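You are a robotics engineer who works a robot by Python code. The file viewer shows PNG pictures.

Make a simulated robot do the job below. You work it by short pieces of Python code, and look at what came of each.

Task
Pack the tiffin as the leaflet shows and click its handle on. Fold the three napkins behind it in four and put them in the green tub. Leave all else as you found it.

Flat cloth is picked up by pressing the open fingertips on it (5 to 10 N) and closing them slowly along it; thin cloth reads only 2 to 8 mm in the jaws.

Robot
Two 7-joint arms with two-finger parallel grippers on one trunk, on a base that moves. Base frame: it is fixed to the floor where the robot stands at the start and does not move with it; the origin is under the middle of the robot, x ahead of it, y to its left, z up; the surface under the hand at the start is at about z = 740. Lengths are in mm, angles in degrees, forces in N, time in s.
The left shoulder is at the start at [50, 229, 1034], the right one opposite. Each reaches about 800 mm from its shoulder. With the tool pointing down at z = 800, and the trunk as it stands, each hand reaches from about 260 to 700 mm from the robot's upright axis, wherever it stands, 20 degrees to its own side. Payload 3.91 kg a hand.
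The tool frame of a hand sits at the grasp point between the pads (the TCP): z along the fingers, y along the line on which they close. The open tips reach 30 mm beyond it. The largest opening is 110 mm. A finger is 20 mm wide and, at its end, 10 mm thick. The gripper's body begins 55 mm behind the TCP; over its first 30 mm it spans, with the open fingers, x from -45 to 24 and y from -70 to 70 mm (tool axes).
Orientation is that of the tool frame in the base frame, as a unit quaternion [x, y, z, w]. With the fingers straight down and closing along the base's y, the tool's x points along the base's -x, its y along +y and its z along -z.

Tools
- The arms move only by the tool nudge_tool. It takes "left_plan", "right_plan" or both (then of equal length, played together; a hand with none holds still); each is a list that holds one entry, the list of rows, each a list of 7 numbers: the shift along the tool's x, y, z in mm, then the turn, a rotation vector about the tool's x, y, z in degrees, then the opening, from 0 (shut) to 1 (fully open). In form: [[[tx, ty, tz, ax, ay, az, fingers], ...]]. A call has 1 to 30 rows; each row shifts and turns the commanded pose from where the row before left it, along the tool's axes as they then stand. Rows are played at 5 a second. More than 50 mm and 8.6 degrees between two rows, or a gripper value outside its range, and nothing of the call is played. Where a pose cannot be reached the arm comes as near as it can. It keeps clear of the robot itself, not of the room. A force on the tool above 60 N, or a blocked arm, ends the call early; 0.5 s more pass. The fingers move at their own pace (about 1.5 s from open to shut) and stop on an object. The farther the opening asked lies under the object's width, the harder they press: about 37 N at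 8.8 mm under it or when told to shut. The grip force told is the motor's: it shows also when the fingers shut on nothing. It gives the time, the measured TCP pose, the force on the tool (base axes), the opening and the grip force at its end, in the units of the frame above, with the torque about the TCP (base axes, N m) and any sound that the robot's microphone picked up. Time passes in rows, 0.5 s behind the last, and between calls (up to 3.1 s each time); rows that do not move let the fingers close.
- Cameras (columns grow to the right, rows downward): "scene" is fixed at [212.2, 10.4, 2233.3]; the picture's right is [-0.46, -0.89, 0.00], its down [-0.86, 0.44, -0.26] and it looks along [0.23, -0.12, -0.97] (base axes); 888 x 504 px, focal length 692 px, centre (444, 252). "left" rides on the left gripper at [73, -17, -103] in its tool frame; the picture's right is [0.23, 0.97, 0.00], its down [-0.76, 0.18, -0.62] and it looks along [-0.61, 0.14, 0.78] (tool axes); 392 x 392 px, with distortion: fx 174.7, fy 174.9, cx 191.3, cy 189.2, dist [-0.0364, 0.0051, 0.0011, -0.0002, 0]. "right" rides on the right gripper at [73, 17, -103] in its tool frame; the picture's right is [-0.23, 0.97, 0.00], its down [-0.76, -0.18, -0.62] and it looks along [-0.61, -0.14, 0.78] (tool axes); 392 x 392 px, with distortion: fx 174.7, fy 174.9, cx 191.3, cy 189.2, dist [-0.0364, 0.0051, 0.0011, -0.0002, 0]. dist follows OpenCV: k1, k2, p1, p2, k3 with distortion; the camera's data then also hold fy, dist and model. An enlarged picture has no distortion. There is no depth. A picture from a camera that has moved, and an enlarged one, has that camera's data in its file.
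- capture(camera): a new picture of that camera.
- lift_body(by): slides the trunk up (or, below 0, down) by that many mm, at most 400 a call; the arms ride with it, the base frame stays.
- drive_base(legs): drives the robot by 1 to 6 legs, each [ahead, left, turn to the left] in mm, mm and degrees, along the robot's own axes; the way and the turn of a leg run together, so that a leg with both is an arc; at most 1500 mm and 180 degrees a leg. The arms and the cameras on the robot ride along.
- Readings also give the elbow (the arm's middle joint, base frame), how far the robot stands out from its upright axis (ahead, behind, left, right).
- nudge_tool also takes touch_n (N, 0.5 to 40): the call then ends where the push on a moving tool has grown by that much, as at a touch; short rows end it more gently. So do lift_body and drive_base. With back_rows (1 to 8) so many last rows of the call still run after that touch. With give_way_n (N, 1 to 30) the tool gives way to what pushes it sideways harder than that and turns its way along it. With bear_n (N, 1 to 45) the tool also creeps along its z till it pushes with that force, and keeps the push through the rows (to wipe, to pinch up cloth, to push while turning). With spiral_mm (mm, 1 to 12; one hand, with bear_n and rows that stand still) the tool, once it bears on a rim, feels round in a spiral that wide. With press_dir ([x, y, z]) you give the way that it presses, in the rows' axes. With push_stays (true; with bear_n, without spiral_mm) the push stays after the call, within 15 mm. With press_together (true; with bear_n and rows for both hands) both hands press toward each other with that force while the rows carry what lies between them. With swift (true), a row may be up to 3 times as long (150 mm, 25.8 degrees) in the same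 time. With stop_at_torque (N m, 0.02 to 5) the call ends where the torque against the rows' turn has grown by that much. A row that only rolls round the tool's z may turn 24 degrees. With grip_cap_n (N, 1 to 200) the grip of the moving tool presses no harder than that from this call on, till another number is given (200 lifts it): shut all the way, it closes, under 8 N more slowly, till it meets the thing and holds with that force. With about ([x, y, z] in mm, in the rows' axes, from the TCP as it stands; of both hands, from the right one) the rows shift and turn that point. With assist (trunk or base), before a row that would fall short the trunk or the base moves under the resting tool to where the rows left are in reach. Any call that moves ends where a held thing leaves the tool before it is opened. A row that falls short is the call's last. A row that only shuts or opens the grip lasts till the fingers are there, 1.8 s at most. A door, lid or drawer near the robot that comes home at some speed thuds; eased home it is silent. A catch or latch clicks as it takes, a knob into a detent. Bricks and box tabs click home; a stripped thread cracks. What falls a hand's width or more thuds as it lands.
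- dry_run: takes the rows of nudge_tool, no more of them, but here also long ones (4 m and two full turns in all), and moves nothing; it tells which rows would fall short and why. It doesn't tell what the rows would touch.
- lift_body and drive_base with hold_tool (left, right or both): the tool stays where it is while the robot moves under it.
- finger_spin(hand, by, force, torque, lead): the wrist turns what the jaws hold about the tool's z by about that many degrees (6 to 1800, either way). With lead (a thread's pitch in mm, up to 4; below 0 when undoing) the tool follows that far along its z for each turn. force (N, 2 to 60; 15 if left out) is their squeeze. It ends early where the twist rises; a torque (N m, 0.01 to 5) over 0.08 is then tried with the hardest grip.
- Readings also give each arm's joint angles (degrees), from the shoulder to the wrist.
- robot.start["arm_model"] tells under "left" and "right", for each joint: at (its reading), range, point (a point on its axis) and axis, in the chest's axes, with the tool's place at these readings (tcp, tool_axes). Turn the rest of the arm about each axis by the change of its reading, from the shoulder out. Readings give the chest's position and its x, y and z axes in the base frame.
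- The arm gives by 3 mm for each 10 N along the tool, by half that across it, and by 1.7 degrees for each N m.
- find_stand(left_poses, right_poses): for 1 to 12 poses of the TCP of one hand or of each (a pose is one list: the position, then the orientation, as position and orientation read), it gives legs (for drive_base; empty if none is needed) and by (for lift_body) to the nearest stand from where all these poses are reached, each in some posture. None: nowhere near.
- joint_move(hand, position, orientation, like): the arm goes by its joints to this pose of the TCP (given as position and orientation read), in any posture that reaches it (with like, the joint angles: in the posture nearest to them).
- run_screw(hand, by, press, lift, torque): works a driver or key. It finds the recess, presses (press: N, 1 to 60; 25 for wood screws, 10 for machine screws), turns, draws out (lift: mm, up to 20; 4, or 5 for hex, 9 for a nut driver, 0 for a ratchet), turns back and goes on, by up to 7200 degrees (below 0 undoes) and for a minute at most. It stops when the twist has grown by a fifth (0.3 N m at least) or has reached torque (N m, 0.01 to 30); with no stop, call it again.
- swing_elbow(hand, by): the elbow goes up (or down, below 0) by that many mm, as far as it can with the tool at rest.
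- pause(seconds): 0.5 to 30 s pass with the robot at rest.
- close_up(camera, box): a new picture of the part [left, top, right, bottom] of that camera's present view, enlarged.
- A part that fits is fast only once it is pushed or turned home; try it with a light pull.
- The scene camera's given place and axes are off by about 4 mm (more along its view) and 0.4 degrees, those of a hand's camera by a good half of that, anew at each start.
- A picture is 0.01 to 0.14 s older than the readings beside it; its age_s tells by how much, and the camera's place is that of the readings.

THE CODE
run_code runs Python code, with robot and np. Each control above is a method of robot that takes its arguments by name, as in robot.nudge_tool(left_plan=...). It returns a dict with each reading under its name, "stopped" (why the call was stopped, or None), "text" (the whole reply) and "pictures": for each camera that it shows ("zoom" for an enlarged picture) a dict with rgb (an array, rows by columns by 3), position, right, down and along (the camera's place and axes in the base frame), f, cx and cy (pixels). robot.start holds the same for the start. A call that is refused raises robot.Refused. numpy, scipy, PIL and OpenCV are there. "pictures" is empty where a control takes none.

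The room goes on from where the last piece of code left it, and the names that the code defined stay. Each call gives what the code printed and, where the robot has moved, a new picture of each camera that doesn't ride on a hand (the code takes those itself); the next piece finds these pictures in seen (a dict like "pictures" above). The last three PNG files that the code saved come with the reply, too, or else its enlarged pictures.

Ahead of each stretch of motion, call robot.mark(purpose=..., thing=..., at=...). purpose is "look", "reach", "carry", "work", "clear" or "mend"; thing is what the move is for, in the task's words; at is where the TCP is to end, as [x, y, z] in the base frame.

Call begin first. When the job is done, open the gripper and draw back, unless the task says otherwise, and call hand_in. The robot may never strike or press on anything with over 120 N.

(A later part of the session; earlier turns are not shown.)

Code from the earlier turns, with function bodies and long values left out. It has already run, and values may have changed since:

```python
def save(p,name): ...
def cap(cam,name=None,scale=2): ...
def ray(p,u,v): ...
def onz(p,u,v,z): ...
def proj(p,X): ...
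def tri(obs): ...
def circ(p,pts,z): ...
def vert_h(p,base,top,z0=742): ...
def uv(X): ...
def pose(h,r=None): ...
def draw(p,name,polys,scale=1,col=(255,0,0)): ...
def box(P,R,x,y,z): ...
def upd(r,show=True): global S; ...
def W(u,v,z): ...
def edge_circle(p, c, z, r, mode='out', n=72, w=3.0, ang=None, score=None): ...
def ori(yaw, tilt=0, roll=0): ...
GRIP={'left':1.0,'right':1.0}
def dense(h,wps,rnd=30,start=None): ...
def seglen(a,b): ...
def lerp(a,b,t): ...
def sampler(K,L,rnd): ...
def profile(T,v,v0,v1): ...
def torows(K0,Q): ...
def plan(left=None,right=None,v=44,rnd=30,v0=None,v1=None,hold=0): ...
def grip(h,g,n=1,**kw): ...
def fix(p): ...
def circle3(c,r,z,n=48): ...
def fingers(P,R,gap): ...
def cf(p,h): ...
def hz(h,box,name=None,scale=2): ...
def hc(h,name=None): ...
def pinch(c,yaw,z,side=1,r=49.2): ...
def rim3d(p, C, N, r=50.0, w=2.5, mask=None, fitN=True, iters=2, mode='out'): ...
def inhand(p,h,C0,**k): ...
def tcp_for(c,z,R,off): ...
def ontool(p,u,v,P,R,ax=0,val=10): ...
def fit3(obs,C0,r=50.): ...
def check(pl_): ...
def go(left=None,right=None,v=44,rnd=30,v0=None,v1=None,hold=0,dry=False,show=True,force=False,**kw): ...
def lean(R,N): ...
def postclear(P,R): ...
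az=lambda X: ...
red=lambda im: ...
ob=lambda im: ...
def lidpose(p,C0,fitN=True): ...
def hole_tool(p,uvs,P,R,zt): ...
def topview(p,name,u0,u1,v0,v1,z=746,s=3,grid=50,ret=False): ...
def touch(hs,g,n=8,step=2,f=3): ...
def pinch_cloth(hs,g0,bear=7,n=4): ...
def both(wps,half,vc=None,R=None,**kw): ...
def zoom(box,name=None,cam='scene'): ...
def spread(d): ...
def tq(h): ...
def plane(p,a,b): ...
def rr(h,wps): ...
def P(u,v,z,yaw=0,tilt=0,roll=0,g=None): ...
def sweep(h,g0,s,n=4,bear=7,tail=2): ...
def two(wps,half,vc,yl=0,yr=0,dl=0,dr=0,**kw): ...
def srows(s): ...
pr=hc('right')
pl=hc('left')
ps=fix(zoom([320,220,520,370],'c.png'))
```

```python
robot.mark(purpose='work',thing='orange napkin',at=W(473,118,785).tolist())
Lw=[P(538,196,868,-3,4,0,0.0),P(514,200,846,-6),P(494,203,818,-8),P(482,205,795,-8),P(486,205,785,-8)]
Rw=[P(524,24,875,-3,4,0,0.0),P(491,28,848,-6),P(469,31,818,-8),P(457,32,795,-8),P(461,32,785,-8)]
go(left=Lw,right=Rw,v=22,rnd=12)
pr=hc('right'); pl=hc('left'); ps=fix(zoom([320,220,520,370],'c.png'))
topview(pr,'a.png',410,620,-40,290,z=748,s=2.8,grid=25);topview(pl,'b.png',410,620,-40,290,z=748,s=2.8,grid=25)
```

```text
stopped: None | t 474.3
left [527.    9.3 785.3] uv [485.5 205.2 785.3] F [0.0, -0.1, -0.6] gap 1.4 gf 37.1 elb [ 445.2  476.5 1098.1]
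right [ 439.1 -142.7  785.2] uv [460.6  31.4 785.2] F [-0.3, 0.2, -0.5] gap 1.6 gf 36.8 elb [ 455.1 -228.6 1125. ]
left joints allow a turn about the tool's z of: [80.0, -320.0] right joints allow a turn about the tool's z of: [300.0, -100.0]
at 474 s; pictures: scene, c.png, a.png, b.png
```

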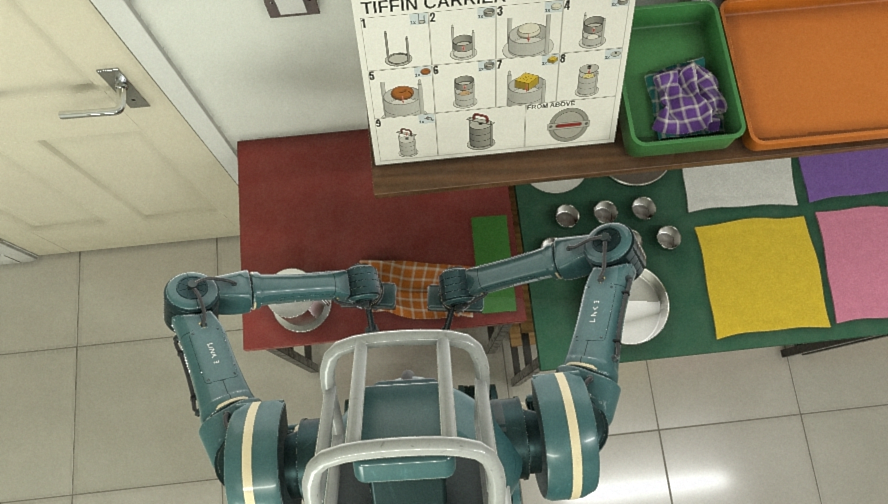

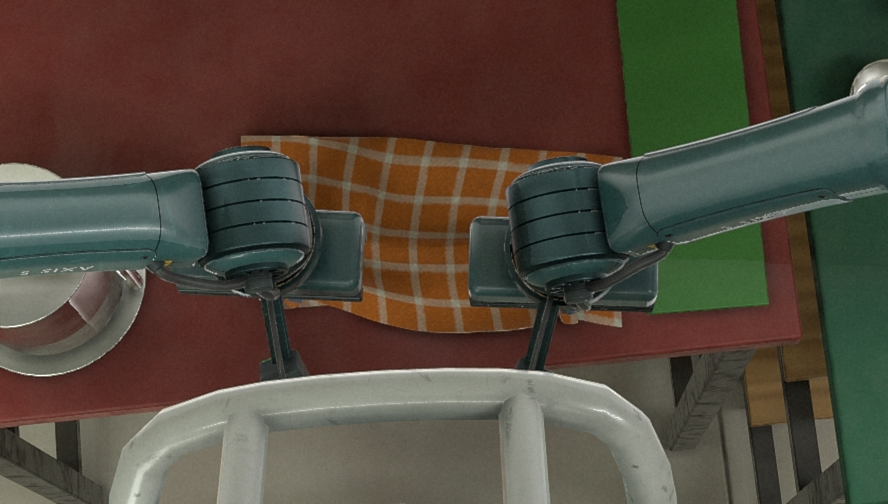

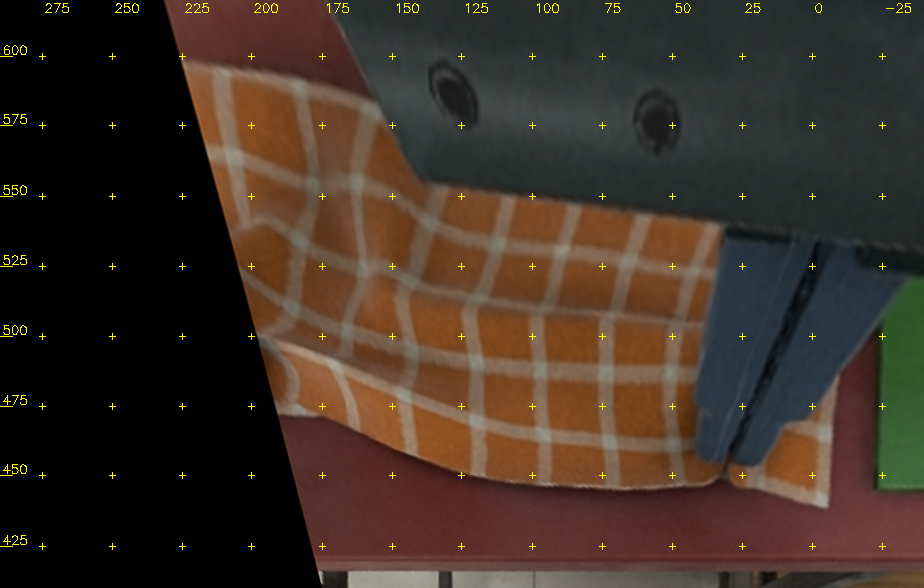

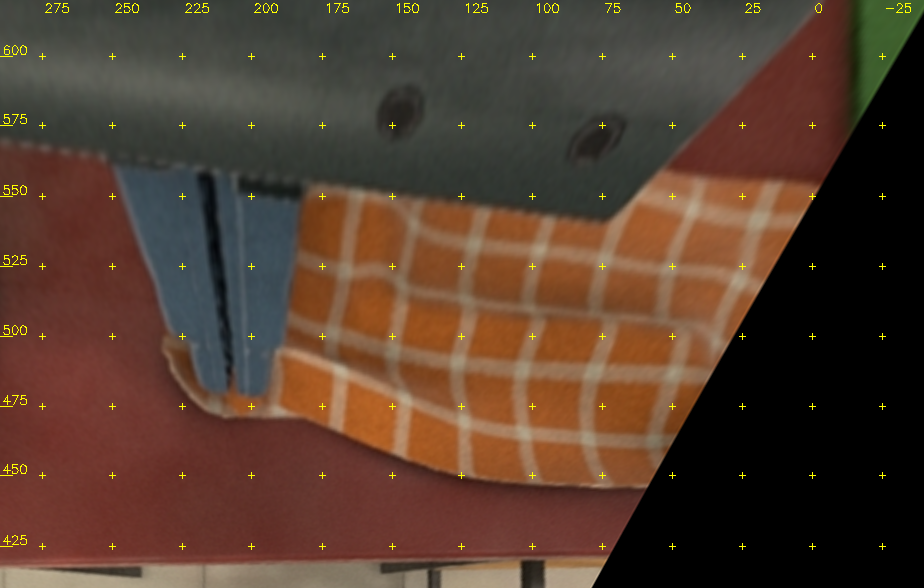

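```python
robot.mark(purpose='work',thing='orange napkin',at=W(475,118,777).tolist())
r=robot.nudge_tool(left_plan=[[[-0.8,0,2.2,0,0,0,0]]*3+[[0,0,2,0,0,0,0]]*3],right_plan=[[[-0.8,0,2.2,0,0,0,0]]*3+[[0,0,2,0,0,0,0]]*3],touch_n=2.5);upd(r)
kw=spread({'left':(0.0,0.21,+1),'right':(0.0,0.21,-1)})
for k in kw: kw[k]=[[[0,0,0,0,0,0,0.0]]*3+kw[k][0]]
upd(robot.nudge_tool(**kw,bear_n=4))
pr=hz('right',[120,100,260,240],'a.png'); pl=hz('left',[130,100,270,240],'b.png')
```

```text
stopped: stopped in row 6 (right hand): the force on the tool changed by as much as was asked; the commanded pose now lies on the row's line, as far along as the tool got | t 476.0
left [529.1   7.7 776.4] uv [488.1 204.5 776.4] F [0.3, 0.5, -0.2] gap 1.4 gf 36.8 elb [ 445.1  474.3 1093.9]
right [ 441.9 -143.8  776.9] uv [463.6  31.4 776.9] F [0.0, 0.0, 1.5] gap 1.6 gf 37.4 elb [ 454.  -226.  1119.8]
left joints allow a turn about the tool's z of: [80.0, -320.0] right joints allow a turn about the tool's z of: [300.0, -100.0] stopped in row 6 (right hand): the force on the tool changed by as much as was asked; the commanded pose now lies on the row's line, as far along as the tool got
stopped: None | t 477.9
left [534.7  16.3 774.9] uv [490.  214.5 774.9] F [-0.6, -1.9, 4.0] gap 23.5 gf 1.1 elb [ 441.6  482.5 1095. ]
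right [ 435.8 -152.8  776.4] uv [461.3  20.8 776.4] F [0.8, 1.1, 2.1] gap 23.2 gf 0.1 elb [ 450.6 -236.  1122. ]
left joints allow a turn about the tool's z of: [70.0, -320.0] right joints allow a turn about the tool's z of: [300.0, -100.0]
at 478 s; pictures: scene, a.png, b.png
```

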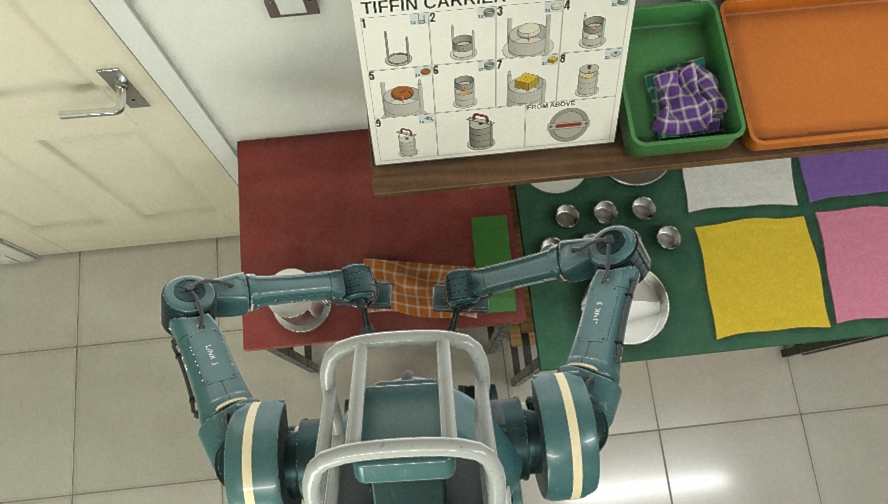

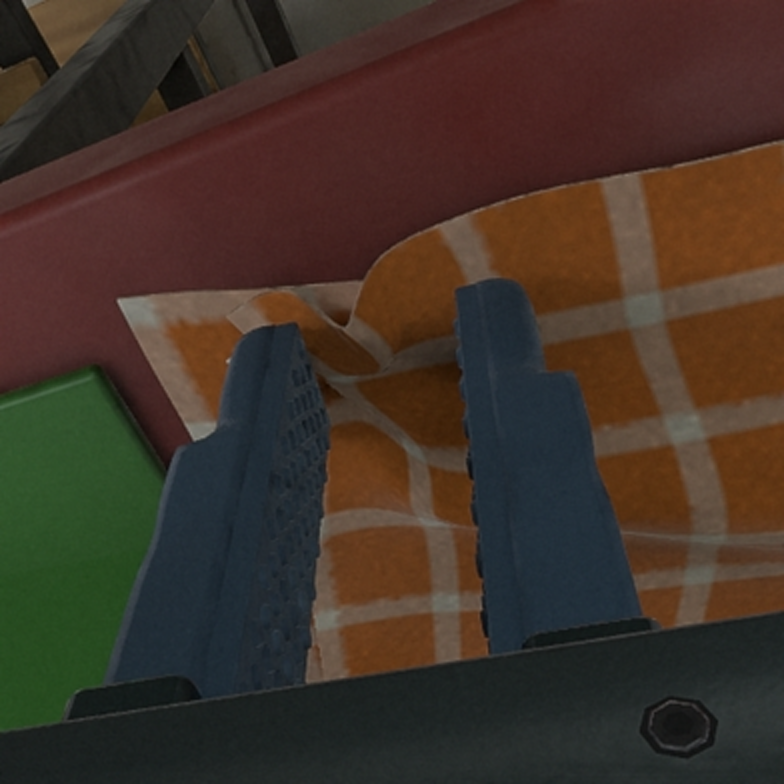

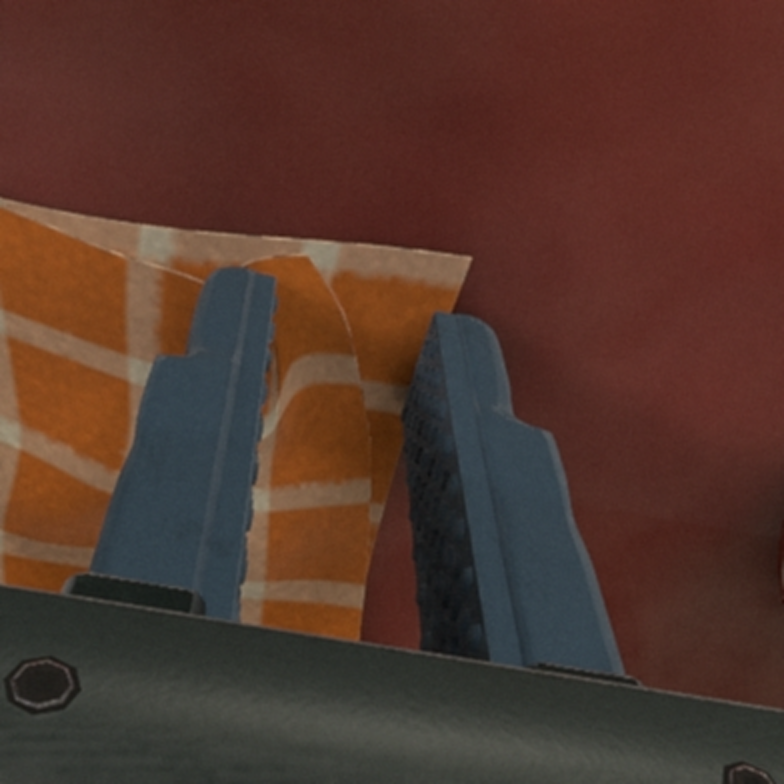

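```python
robot.mark(purpose='work',thing='orange napkin',at=W(489,206,776).tolist())
Lw=[P(490,214.5,793,-8,0,0,0.21),P(488,196.5,795,-8),P(488,196.5,782,-8)]
Rw=[P(461,21,797,-8,0,0,0.21),P(485,19,815,-8),P(500,15,812,-8,0,0,0.35)]
go(left=Lw,right=Rw,v=20,rnd=8,show=False)
touch('left',0.21,n=6,f=2.5)
kw=spread({'left':(0.21,0.38,+1)});kw['left_plan']=[[[0,0,0,0,0,0,0.21]]*2+kw['left_plan'][0]]
upd(robot.nudge_tool(**kw,bear_n=5));print(tq('left'))
pl=hz('left',[110,80,290,260],'b.png'); pr=hz('right',[60,30,330,300],'a.png'); topview(pr,'c.png',420,590,-40,130,z=747,s=4.6,grid=20)
```

```text
stopped: stopped in row 5 (left hand): the force on the tool changed by as much as was asked; the commanded pose now lies on the row's line, as far along as the tool got | t 480.9
left [526.6   1.3 775.1] uv [488.1 197.6 775.1] F [0.5, 0.3, 0.4] gap 23.0 gf 0.0 elb [ 447.3  466.5 1091. ]
right [ 469.4 -173.3  811.6] uv [500.2  14.3 811.6] F [0.1, 0.1, 0.1] gap 38.6 gf 0.1 elb [ 451.  -245.3 1145.9]
left joints allow a turn about the tool's z of: [80.0, -310.0] stopped in row 5 (left hand): the force on the tool changed by as much as was asked; the commanded pose now lies on the row's line, as far along as the tool got
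stopped: None | t 482.4
left [530.5   8.2 775. ] uv [489.2 205.5 775. ] F [-0.5, -1.1, 4.0] gap 41.4 gf 0.1 elb [ 445.2  474.3 1093.2]
right [ 469.3 -173.4  811.6] uv [500.1  14.1 811.6] F [-0.3, -0.2, 0.0] gap 38.6 gf 0.0 elb [ 451.  -245.3 1145.9]
left joints allow a turn about the tool's z of: [70.0, -320.0]
Tu -0.007 Tv 0.019 Fz 4.0
at 482 s; pictures: scene, b.png, a.png, c.png
```

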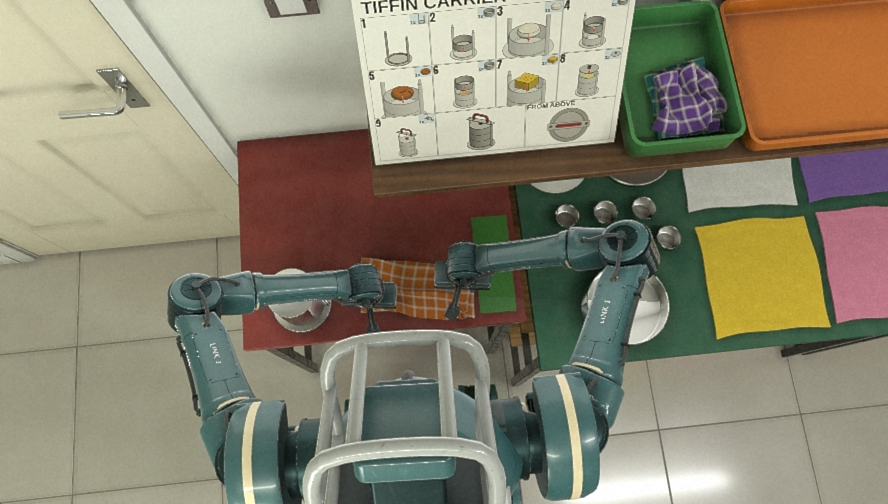

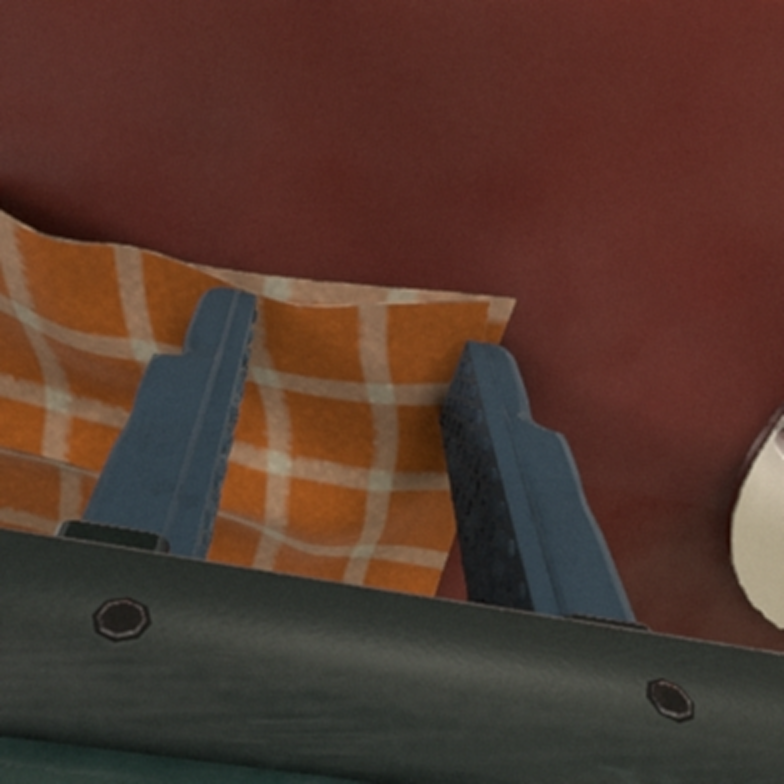

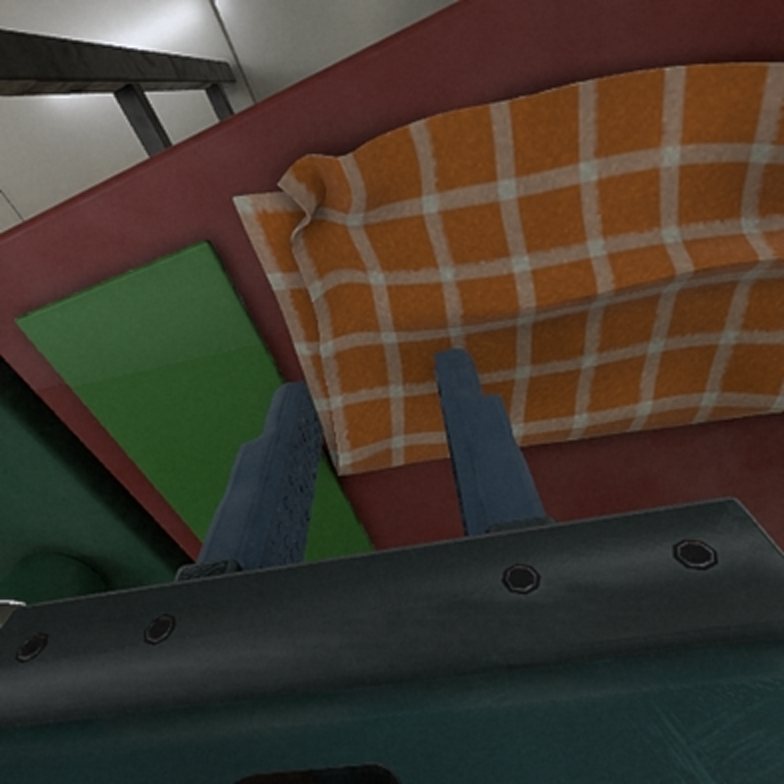

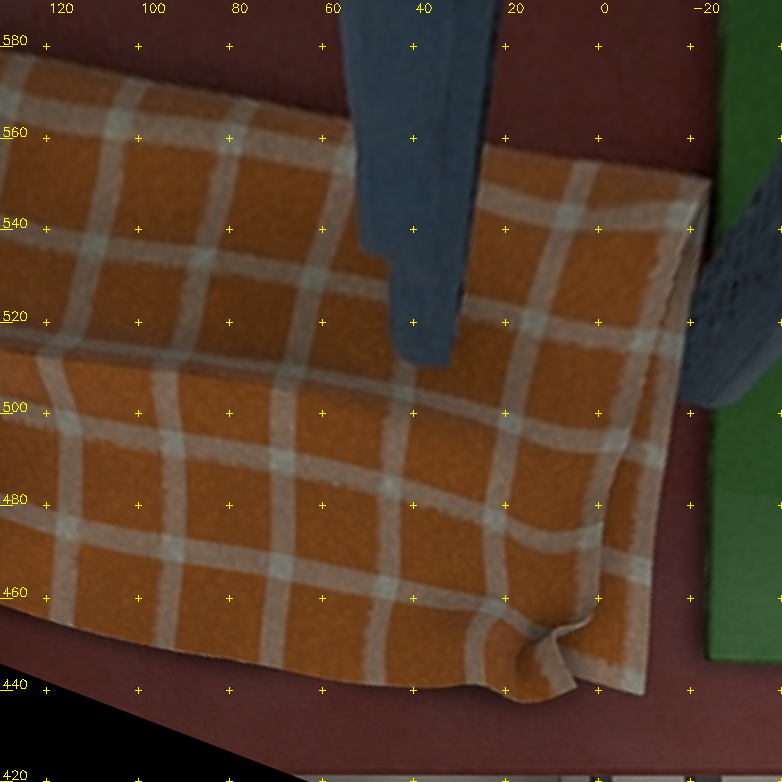

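```python
print(GRIP)
p=robot.capture(camera='scene')['pictures']['scene']
from PIL import Image
Image.fromarray(p['rgb']).save('sc.png')
hc('right','r.png'); hc('left','l.png')
```

```text
{'left': 0.38, 'right': 0.35}
at 482 s; pictures: sc.png, r.png, l.png
```

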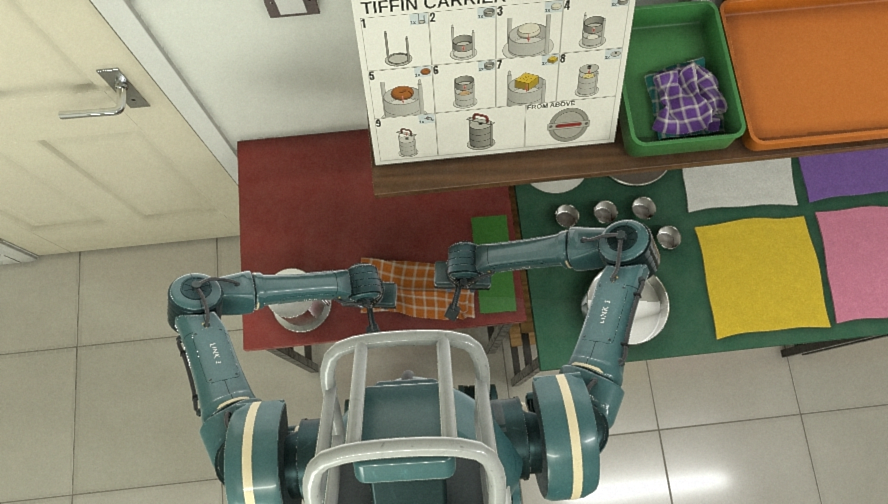

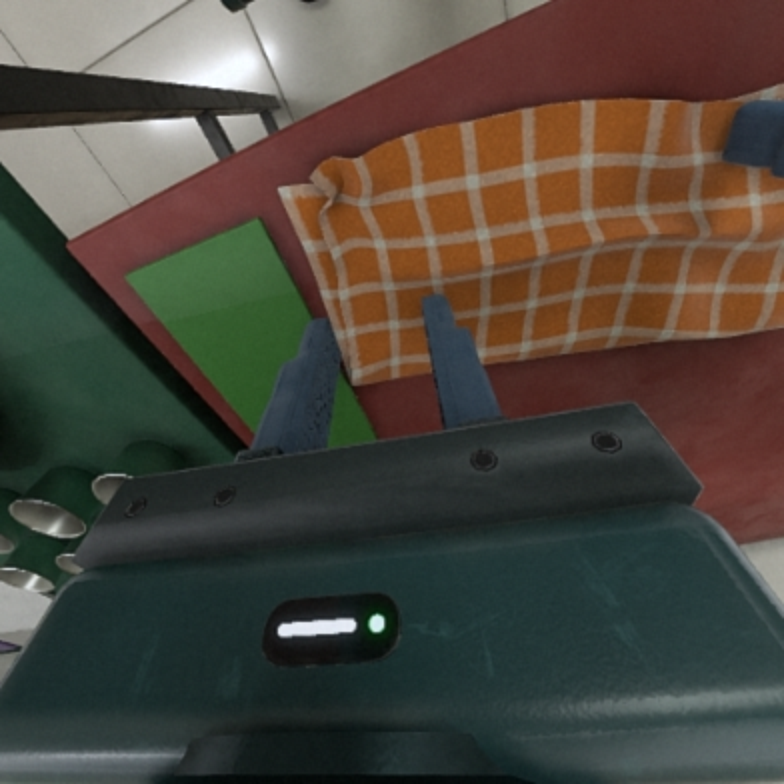

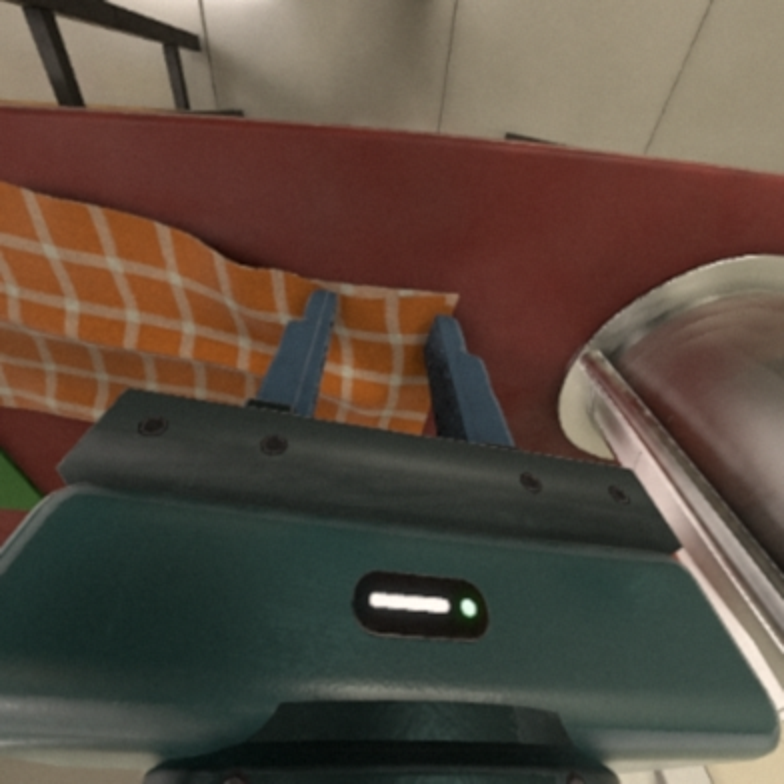

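```python
pr=robot.capture(camera='right')['pictures']['right']
pz=hz('right',[130,70,250,200],'rz.png')
print(type(pz))
try:
    topview(pz,'tv.png',430,570,-50,60,z=746,s=7,grid=10)
except Exception as e:
    print('err',e)
print(pose('right')); print(tq('right'))
```

```text
<class 'dict'>
(array([ 469.3, -173.4,  811.6]), array([[-0.9,  0.5, -0. ],
       [ 0.5,  0.9,  0. ],
       [ 0. ,  0. , -1. ]]))
Tu 0.019 Tv -0.046 Fz 0.0
at 482 s; pictures: rz.png, tv.png
```

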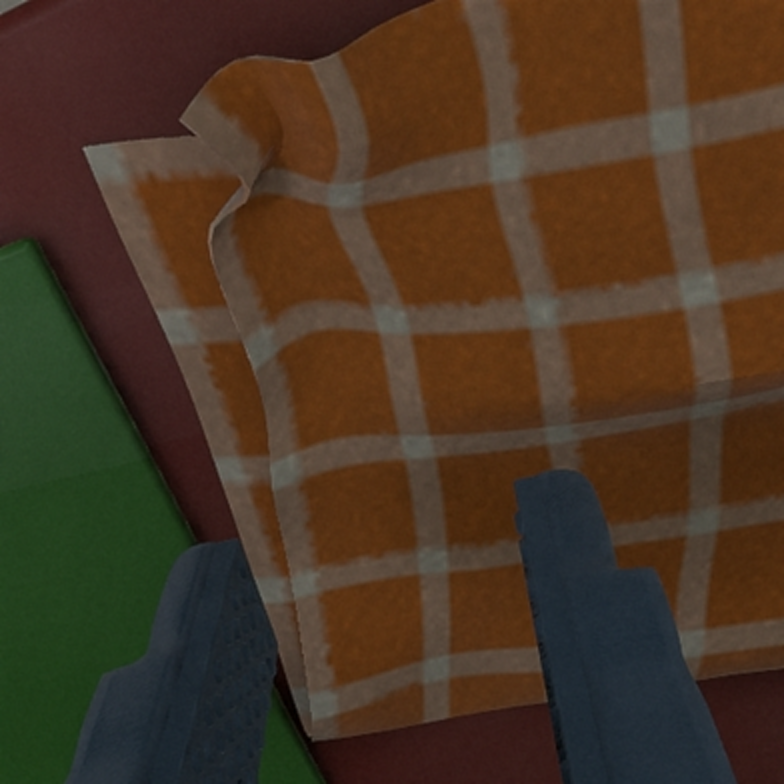

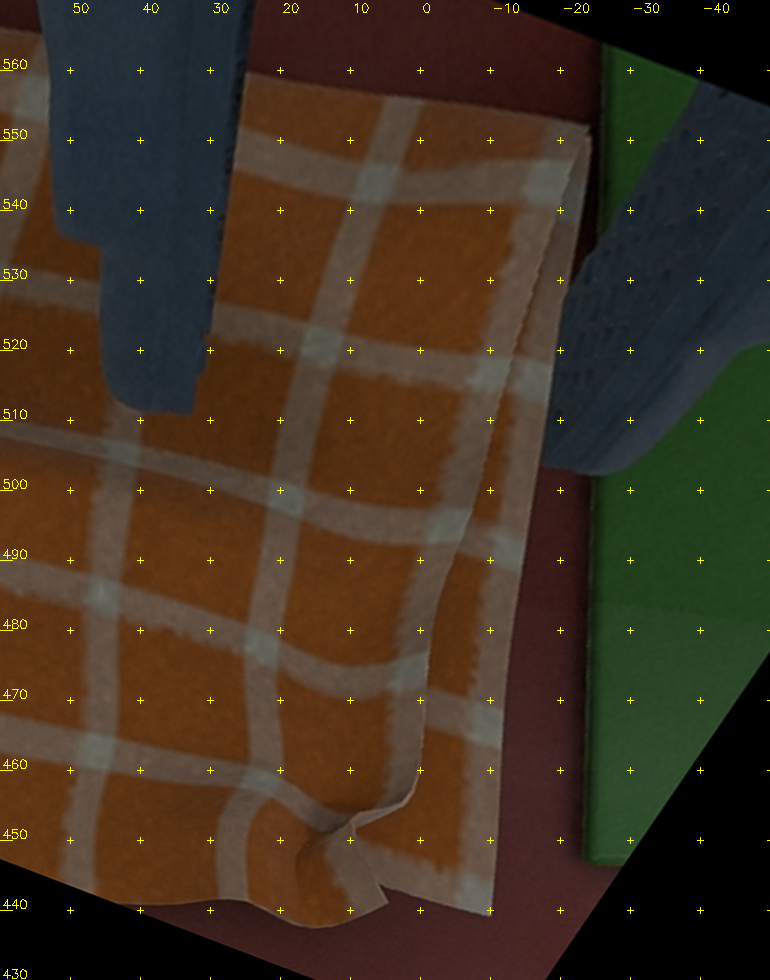

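```python
robot.mark(purpose='reach',thing='orange napkin',at=list(map(float,W(495,11,784))))
go(left=[P(487,211,805,-8),P(488,203,850,-6),P(492,205,965,-2),P(500,268,992,0)],right=[P(496,11.5,798,-10,0,0,0.35),P(495.4,11,785,-10,0,0,0.35)])
pz=hz('right',[130,70,250,200],'rz.png')
topview(pz,'tv.png',430,570,-50,60,z=746,s=7,grid=10)
print(tq('right'))
```

```text
stopped: None | t 484.4
left [564.5  62.7 990.2] uv [500.4 268.7 990.2] F [0.4, 0.1, -0.3] gap 41.9 gf 0.1 elb [ 415.  555. 1201.]
right [ 464.  -174.5  785.4] uv [495.6  11.1 785.4] F [-0.5, 0.6, 0.0] gap 38.6 gf 0.2 elb [ 448.9 -243.  1129.8]
left joints allow a turn about the tool's z of: [70.0, -270.0] right joints allow a turn about the tool's z of: [300.0, -90.0]
Tu -0.076 Tv -0.106 Fz 0.0
at 484 s; pictures: scene, rz.png, tv.png
```

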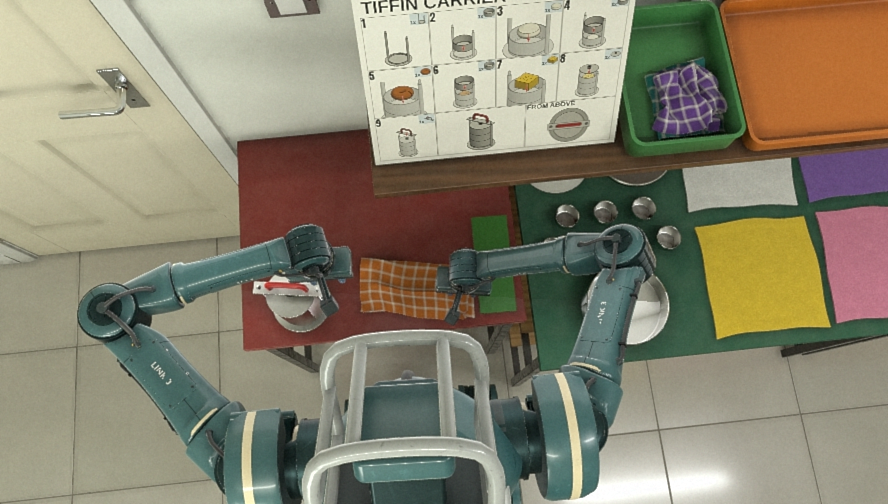

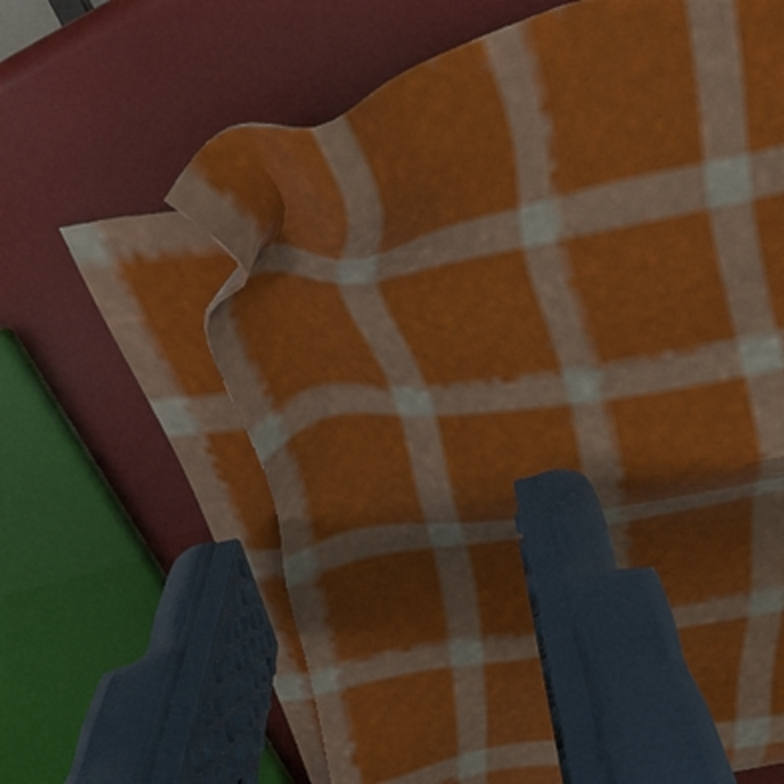

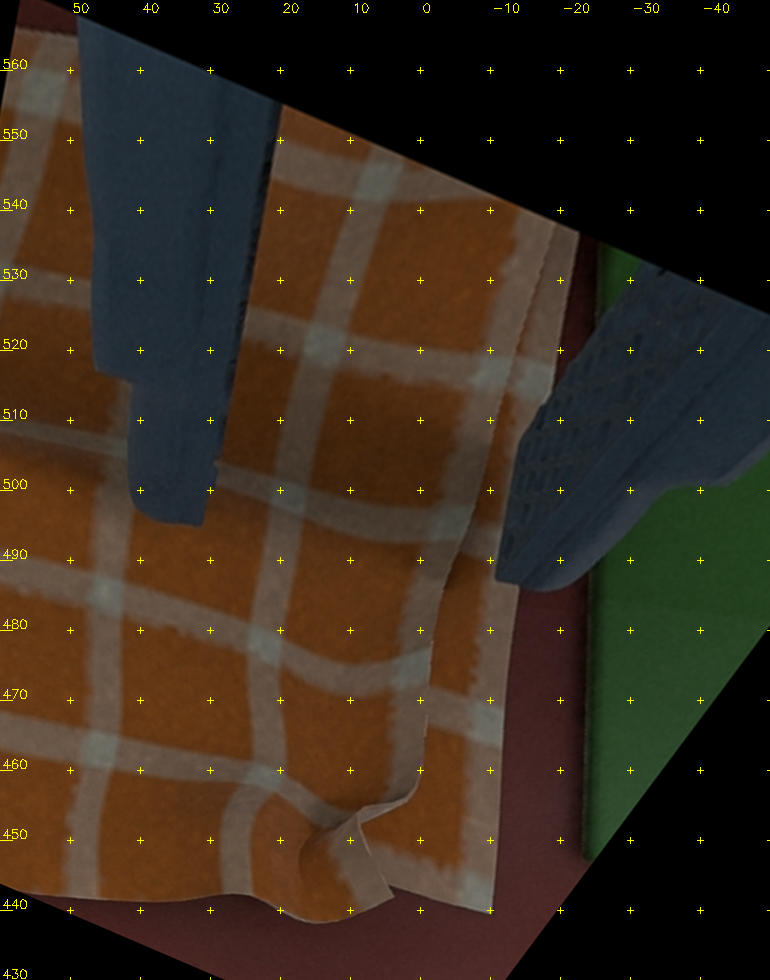

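```python
robot.mark(purpose='reach',thing='orange napkin',at=list(map(float,W(495.5,12,776))))
r=robot.nudge_tool(right_plan=[[[0,1,2,0,0,0,0.35]]+[[0,0,2,0,0,0,0.35]]*7],touch_n=3)
upd(r)
print(r['stopped'],uv(pose('right')[0]),r['right_wrist_force'] if 'right_wrist_force' in r else [k for k in r if 'force' in k])
print(tq('right'))
pz=hz('right',[130,70,250,200],'rz.png')
topview(pz,'tv.png',430,570,-50,60,z=746,s=7,grid=10)
```

```text
stopped: stopped in row 7 (right hand): the force on the tool changed by as much as was asked; the commanded pose now lies on the row's line, as far along as the tool got | t 486.2
left [564.3  62.4 989.9] uv [500.3 268.3 989.9] F [0.1, 0.3, -0.5] gap 41.9 gf 0.1 elb [ 415.  555. 1201.]
right [ 464.3 -173.8  776. ] uv [495.6  11.9 776. ] F [-0.1, 0.5, 0.1] gap 38.6 gf 0.8 elb [ 448.9 -240.  1124. ]
right joints allow a turn about the tool's z of: [300.0, -90.0] stopped in row 7 (right hand): the force on the tool changed by as much as was asked; the commanded pose now lies on the row's line, as far along as the tool got
stopped in row 7 (right hand): the force on the tool changed by as much as was asked; the commanded pose now lies on the row's line, as far along as the tool got [495.6  11.9 776. ] [-0.1, 0.5, 0.1]
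Tu -0.121 Tv -0.048 Fz 0.1
at 486 s; pictures: scene, rz.png, tv.png
```

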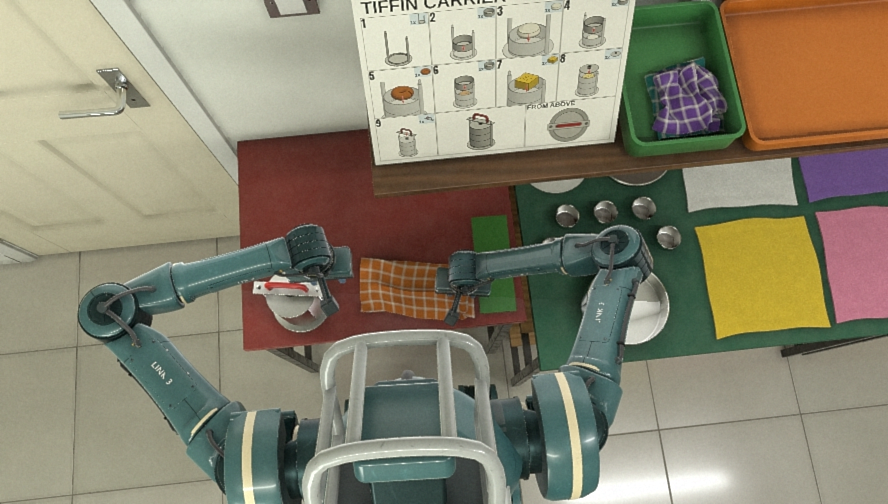

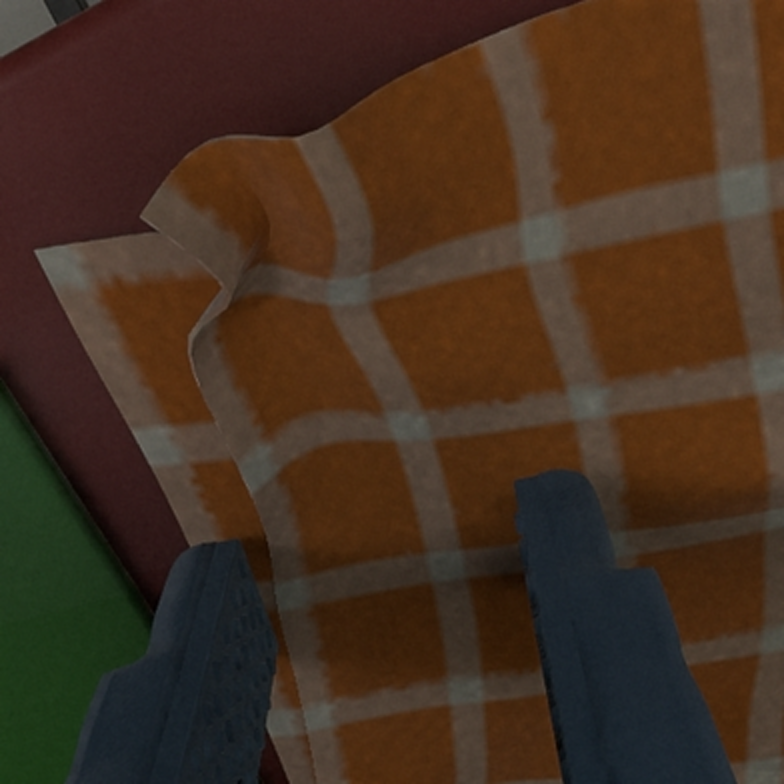

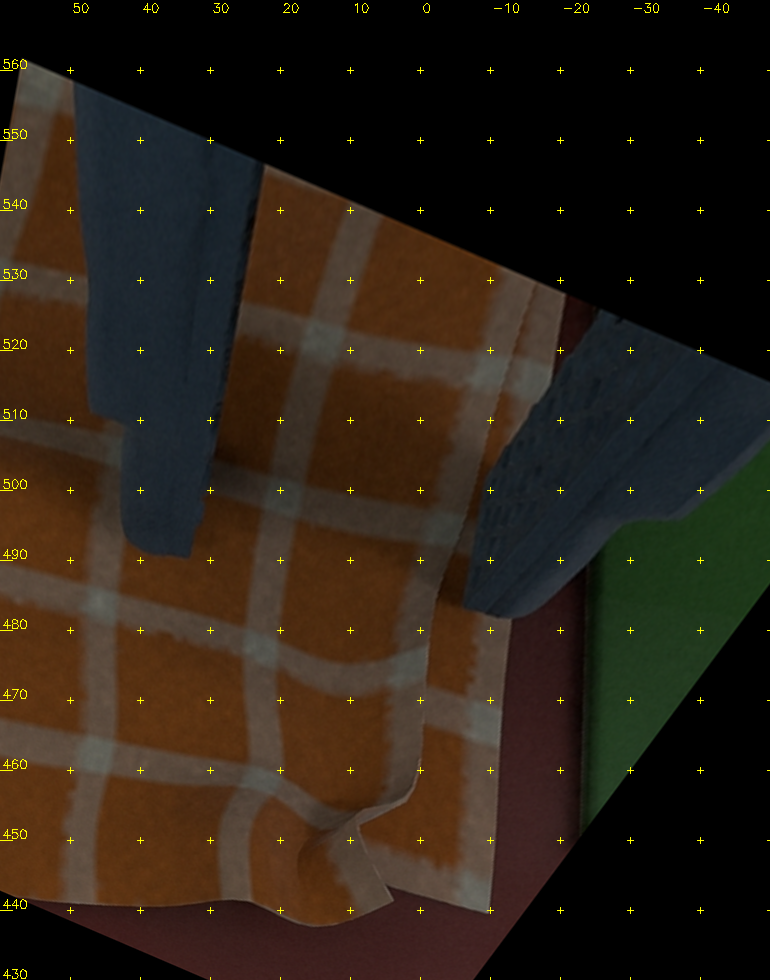

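```python
robot.mark(purpose='reach',thing='orange napkin',at=list(map(float,W(499,31,775))))
sweep('right',0.35,+1,n=5,bear=9)
print(tq('right'))
pz=hz('right',[130,70,250,200],'rz.png')
hc('right','r.png')
```

```text
stopped: None | t 488.2
left [564.1  62.5 990.1] uv [500.1 268.4 990.1] F [0.2, 0.2, -0.5] gap 41.9 gf 0.0 elb [ 415.  555. 1201.]
right [ 475.5 -157.4  775.2] uv [499.9  31.3 775.2] F [-1.0, -1.8, 9.1] gap 8.3 gf 33.3 elb [ 456.  -223.  1119.9]
right joints allow a turn about the tool's z of: [300.0, -90.0]
Tu -0.070 Tv -0.039 Fz 9.1
at 488 s; pictures: scene, rz.png, r.png
```

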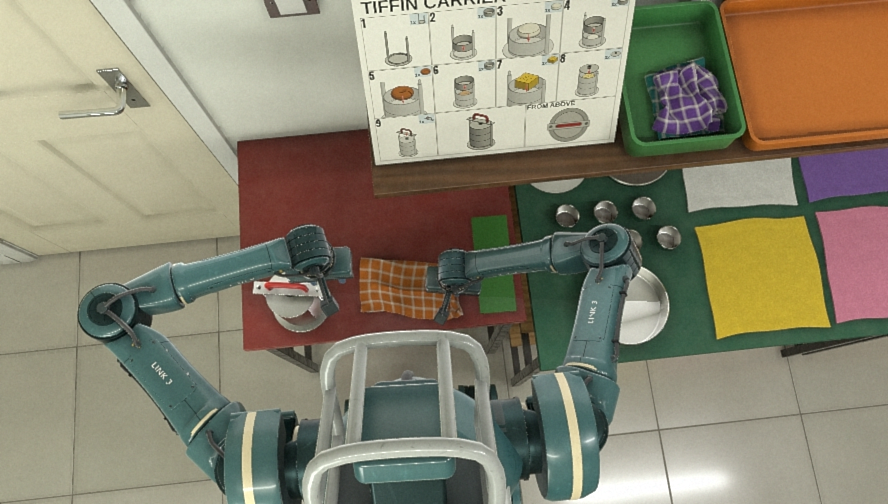

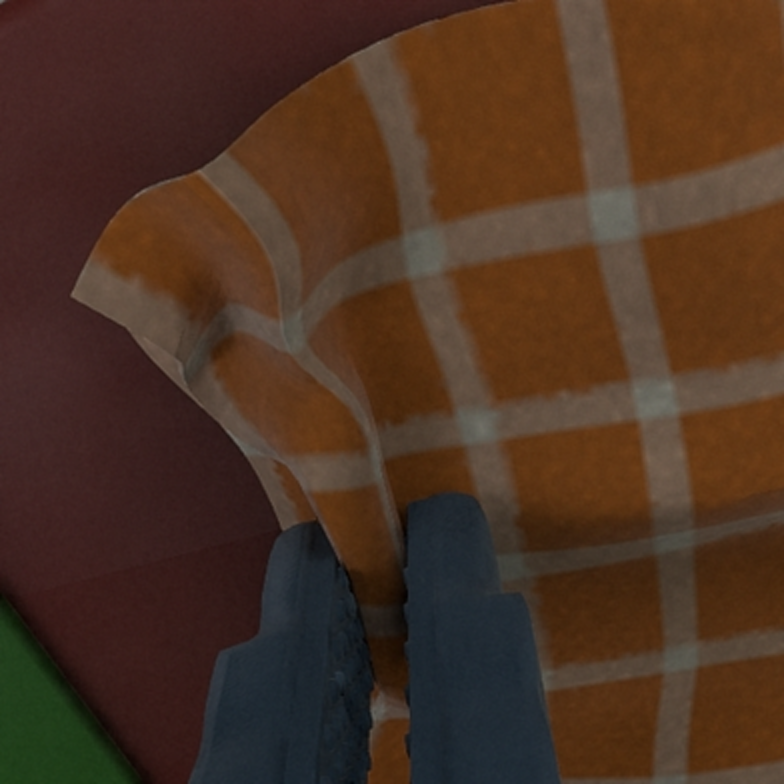

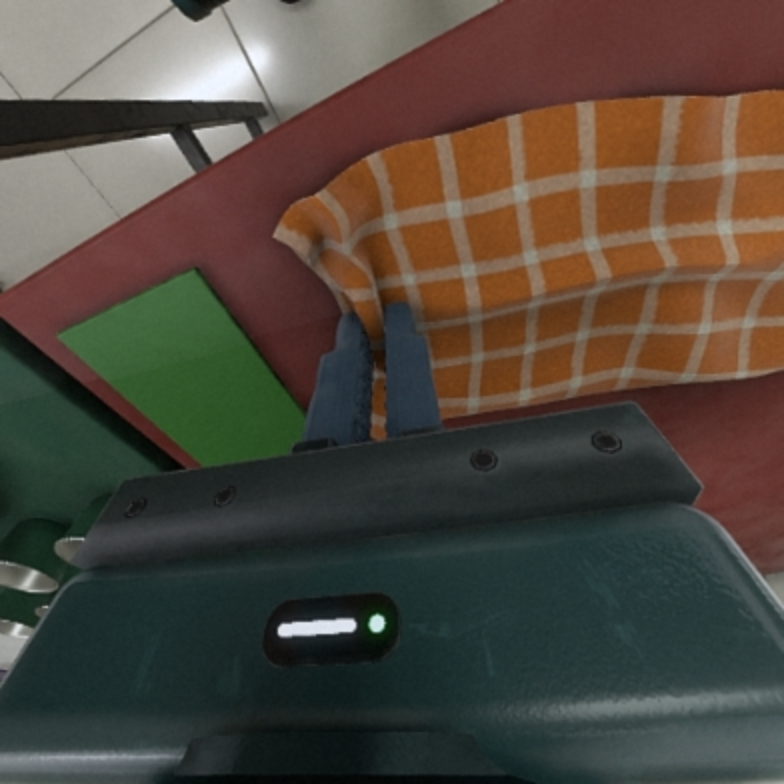

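```python
robot.mark(purpose='work',thing='orange napkin',at=list(map(float,W(508,58,880))))
go(right=[P(501,36,800,-10,0,0,0),P(508,58,880,-7,0,0,0)])
pz=hz('right',[110,50,290,230],'rz.png')
hc('left','l.png')
```

```text
stopped: None | t 489.6
left [564.4  62.3 990. ] uv [500.4 268.3 990. ] F [0.2, 0.3, -0.7] gap 41.9 gf 0.0 elb [ 415.  555. 1201.]
right [ 492.5 -135.6  877.1] uv [507.5  57.9 877.1] F [0.0, 0.4, -0.5] gap 2.5 gf 12.7 elb [ 466.7 -219.9 1173. ]
right joints allow a turn about the tool's z of: [280.0, -80.0]
at 490 s; pictures: scene, rz.png, l.png
```

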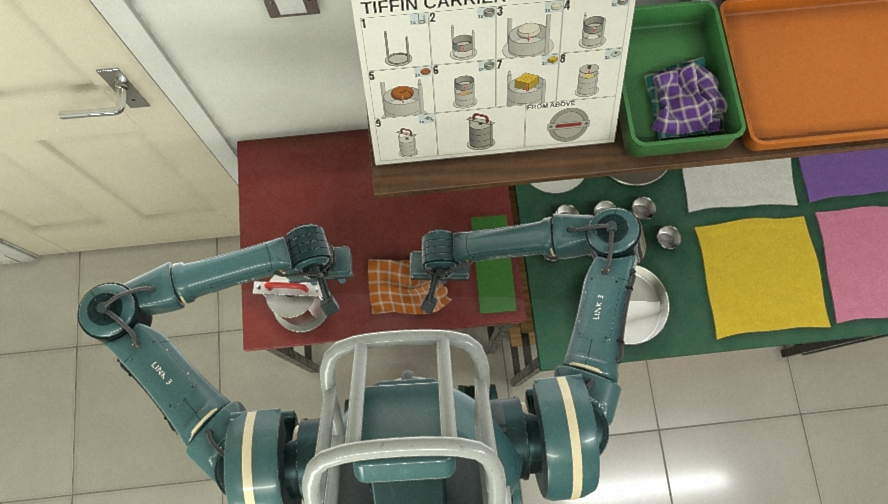

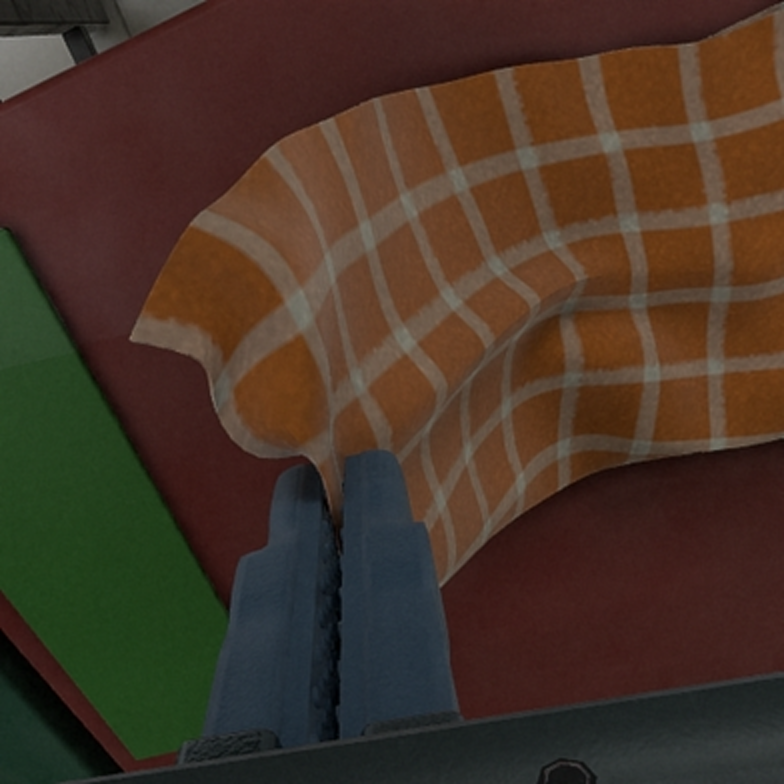

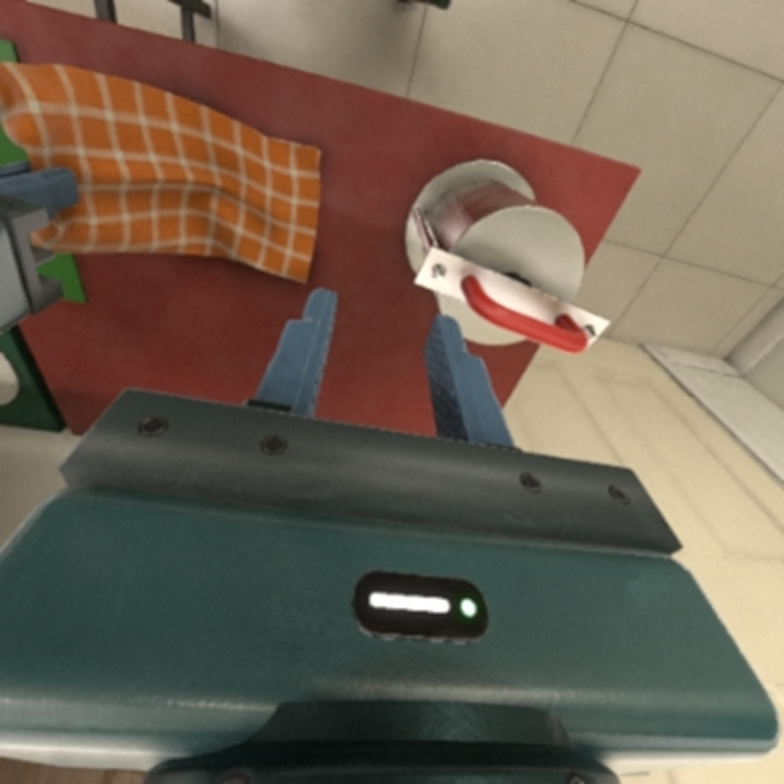

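```python
robot.mark(purpose='work',thing='orange napkin',at=list(map(float,W(515,8,992))))
go(right=[P(511,55,925,-5,0,0,0),P(515,8,992,-2,0,0,0)])
pz=hz('right',[110,50,290,230],'rz.png')
pl=hz('left',[0,0,180,180],'lz.png')
zoom([380,230,520,330],'z.png')
```

```text
stopped: None | t 491.1
left [564.4  62.4 990.1] uv [500.4 268.4 990.1] F [0.0, -0.2, -0.6] gap 41.9 gf 0.1 elb [ 415.1  554.7 1200. ]
right [ 480.4 -184.3  992.2] uv [514.5   8.2 992.2] F [-0.1, 0.1, -0.5] gap 2.5 gf 12.2 elb [ 434.2 -276.2 1236.9]
right joints allow a turn about the tool's z of: [270.0, -70.0]
at 492 s; pictures: scene, rz.png, lz.png, z.png
```

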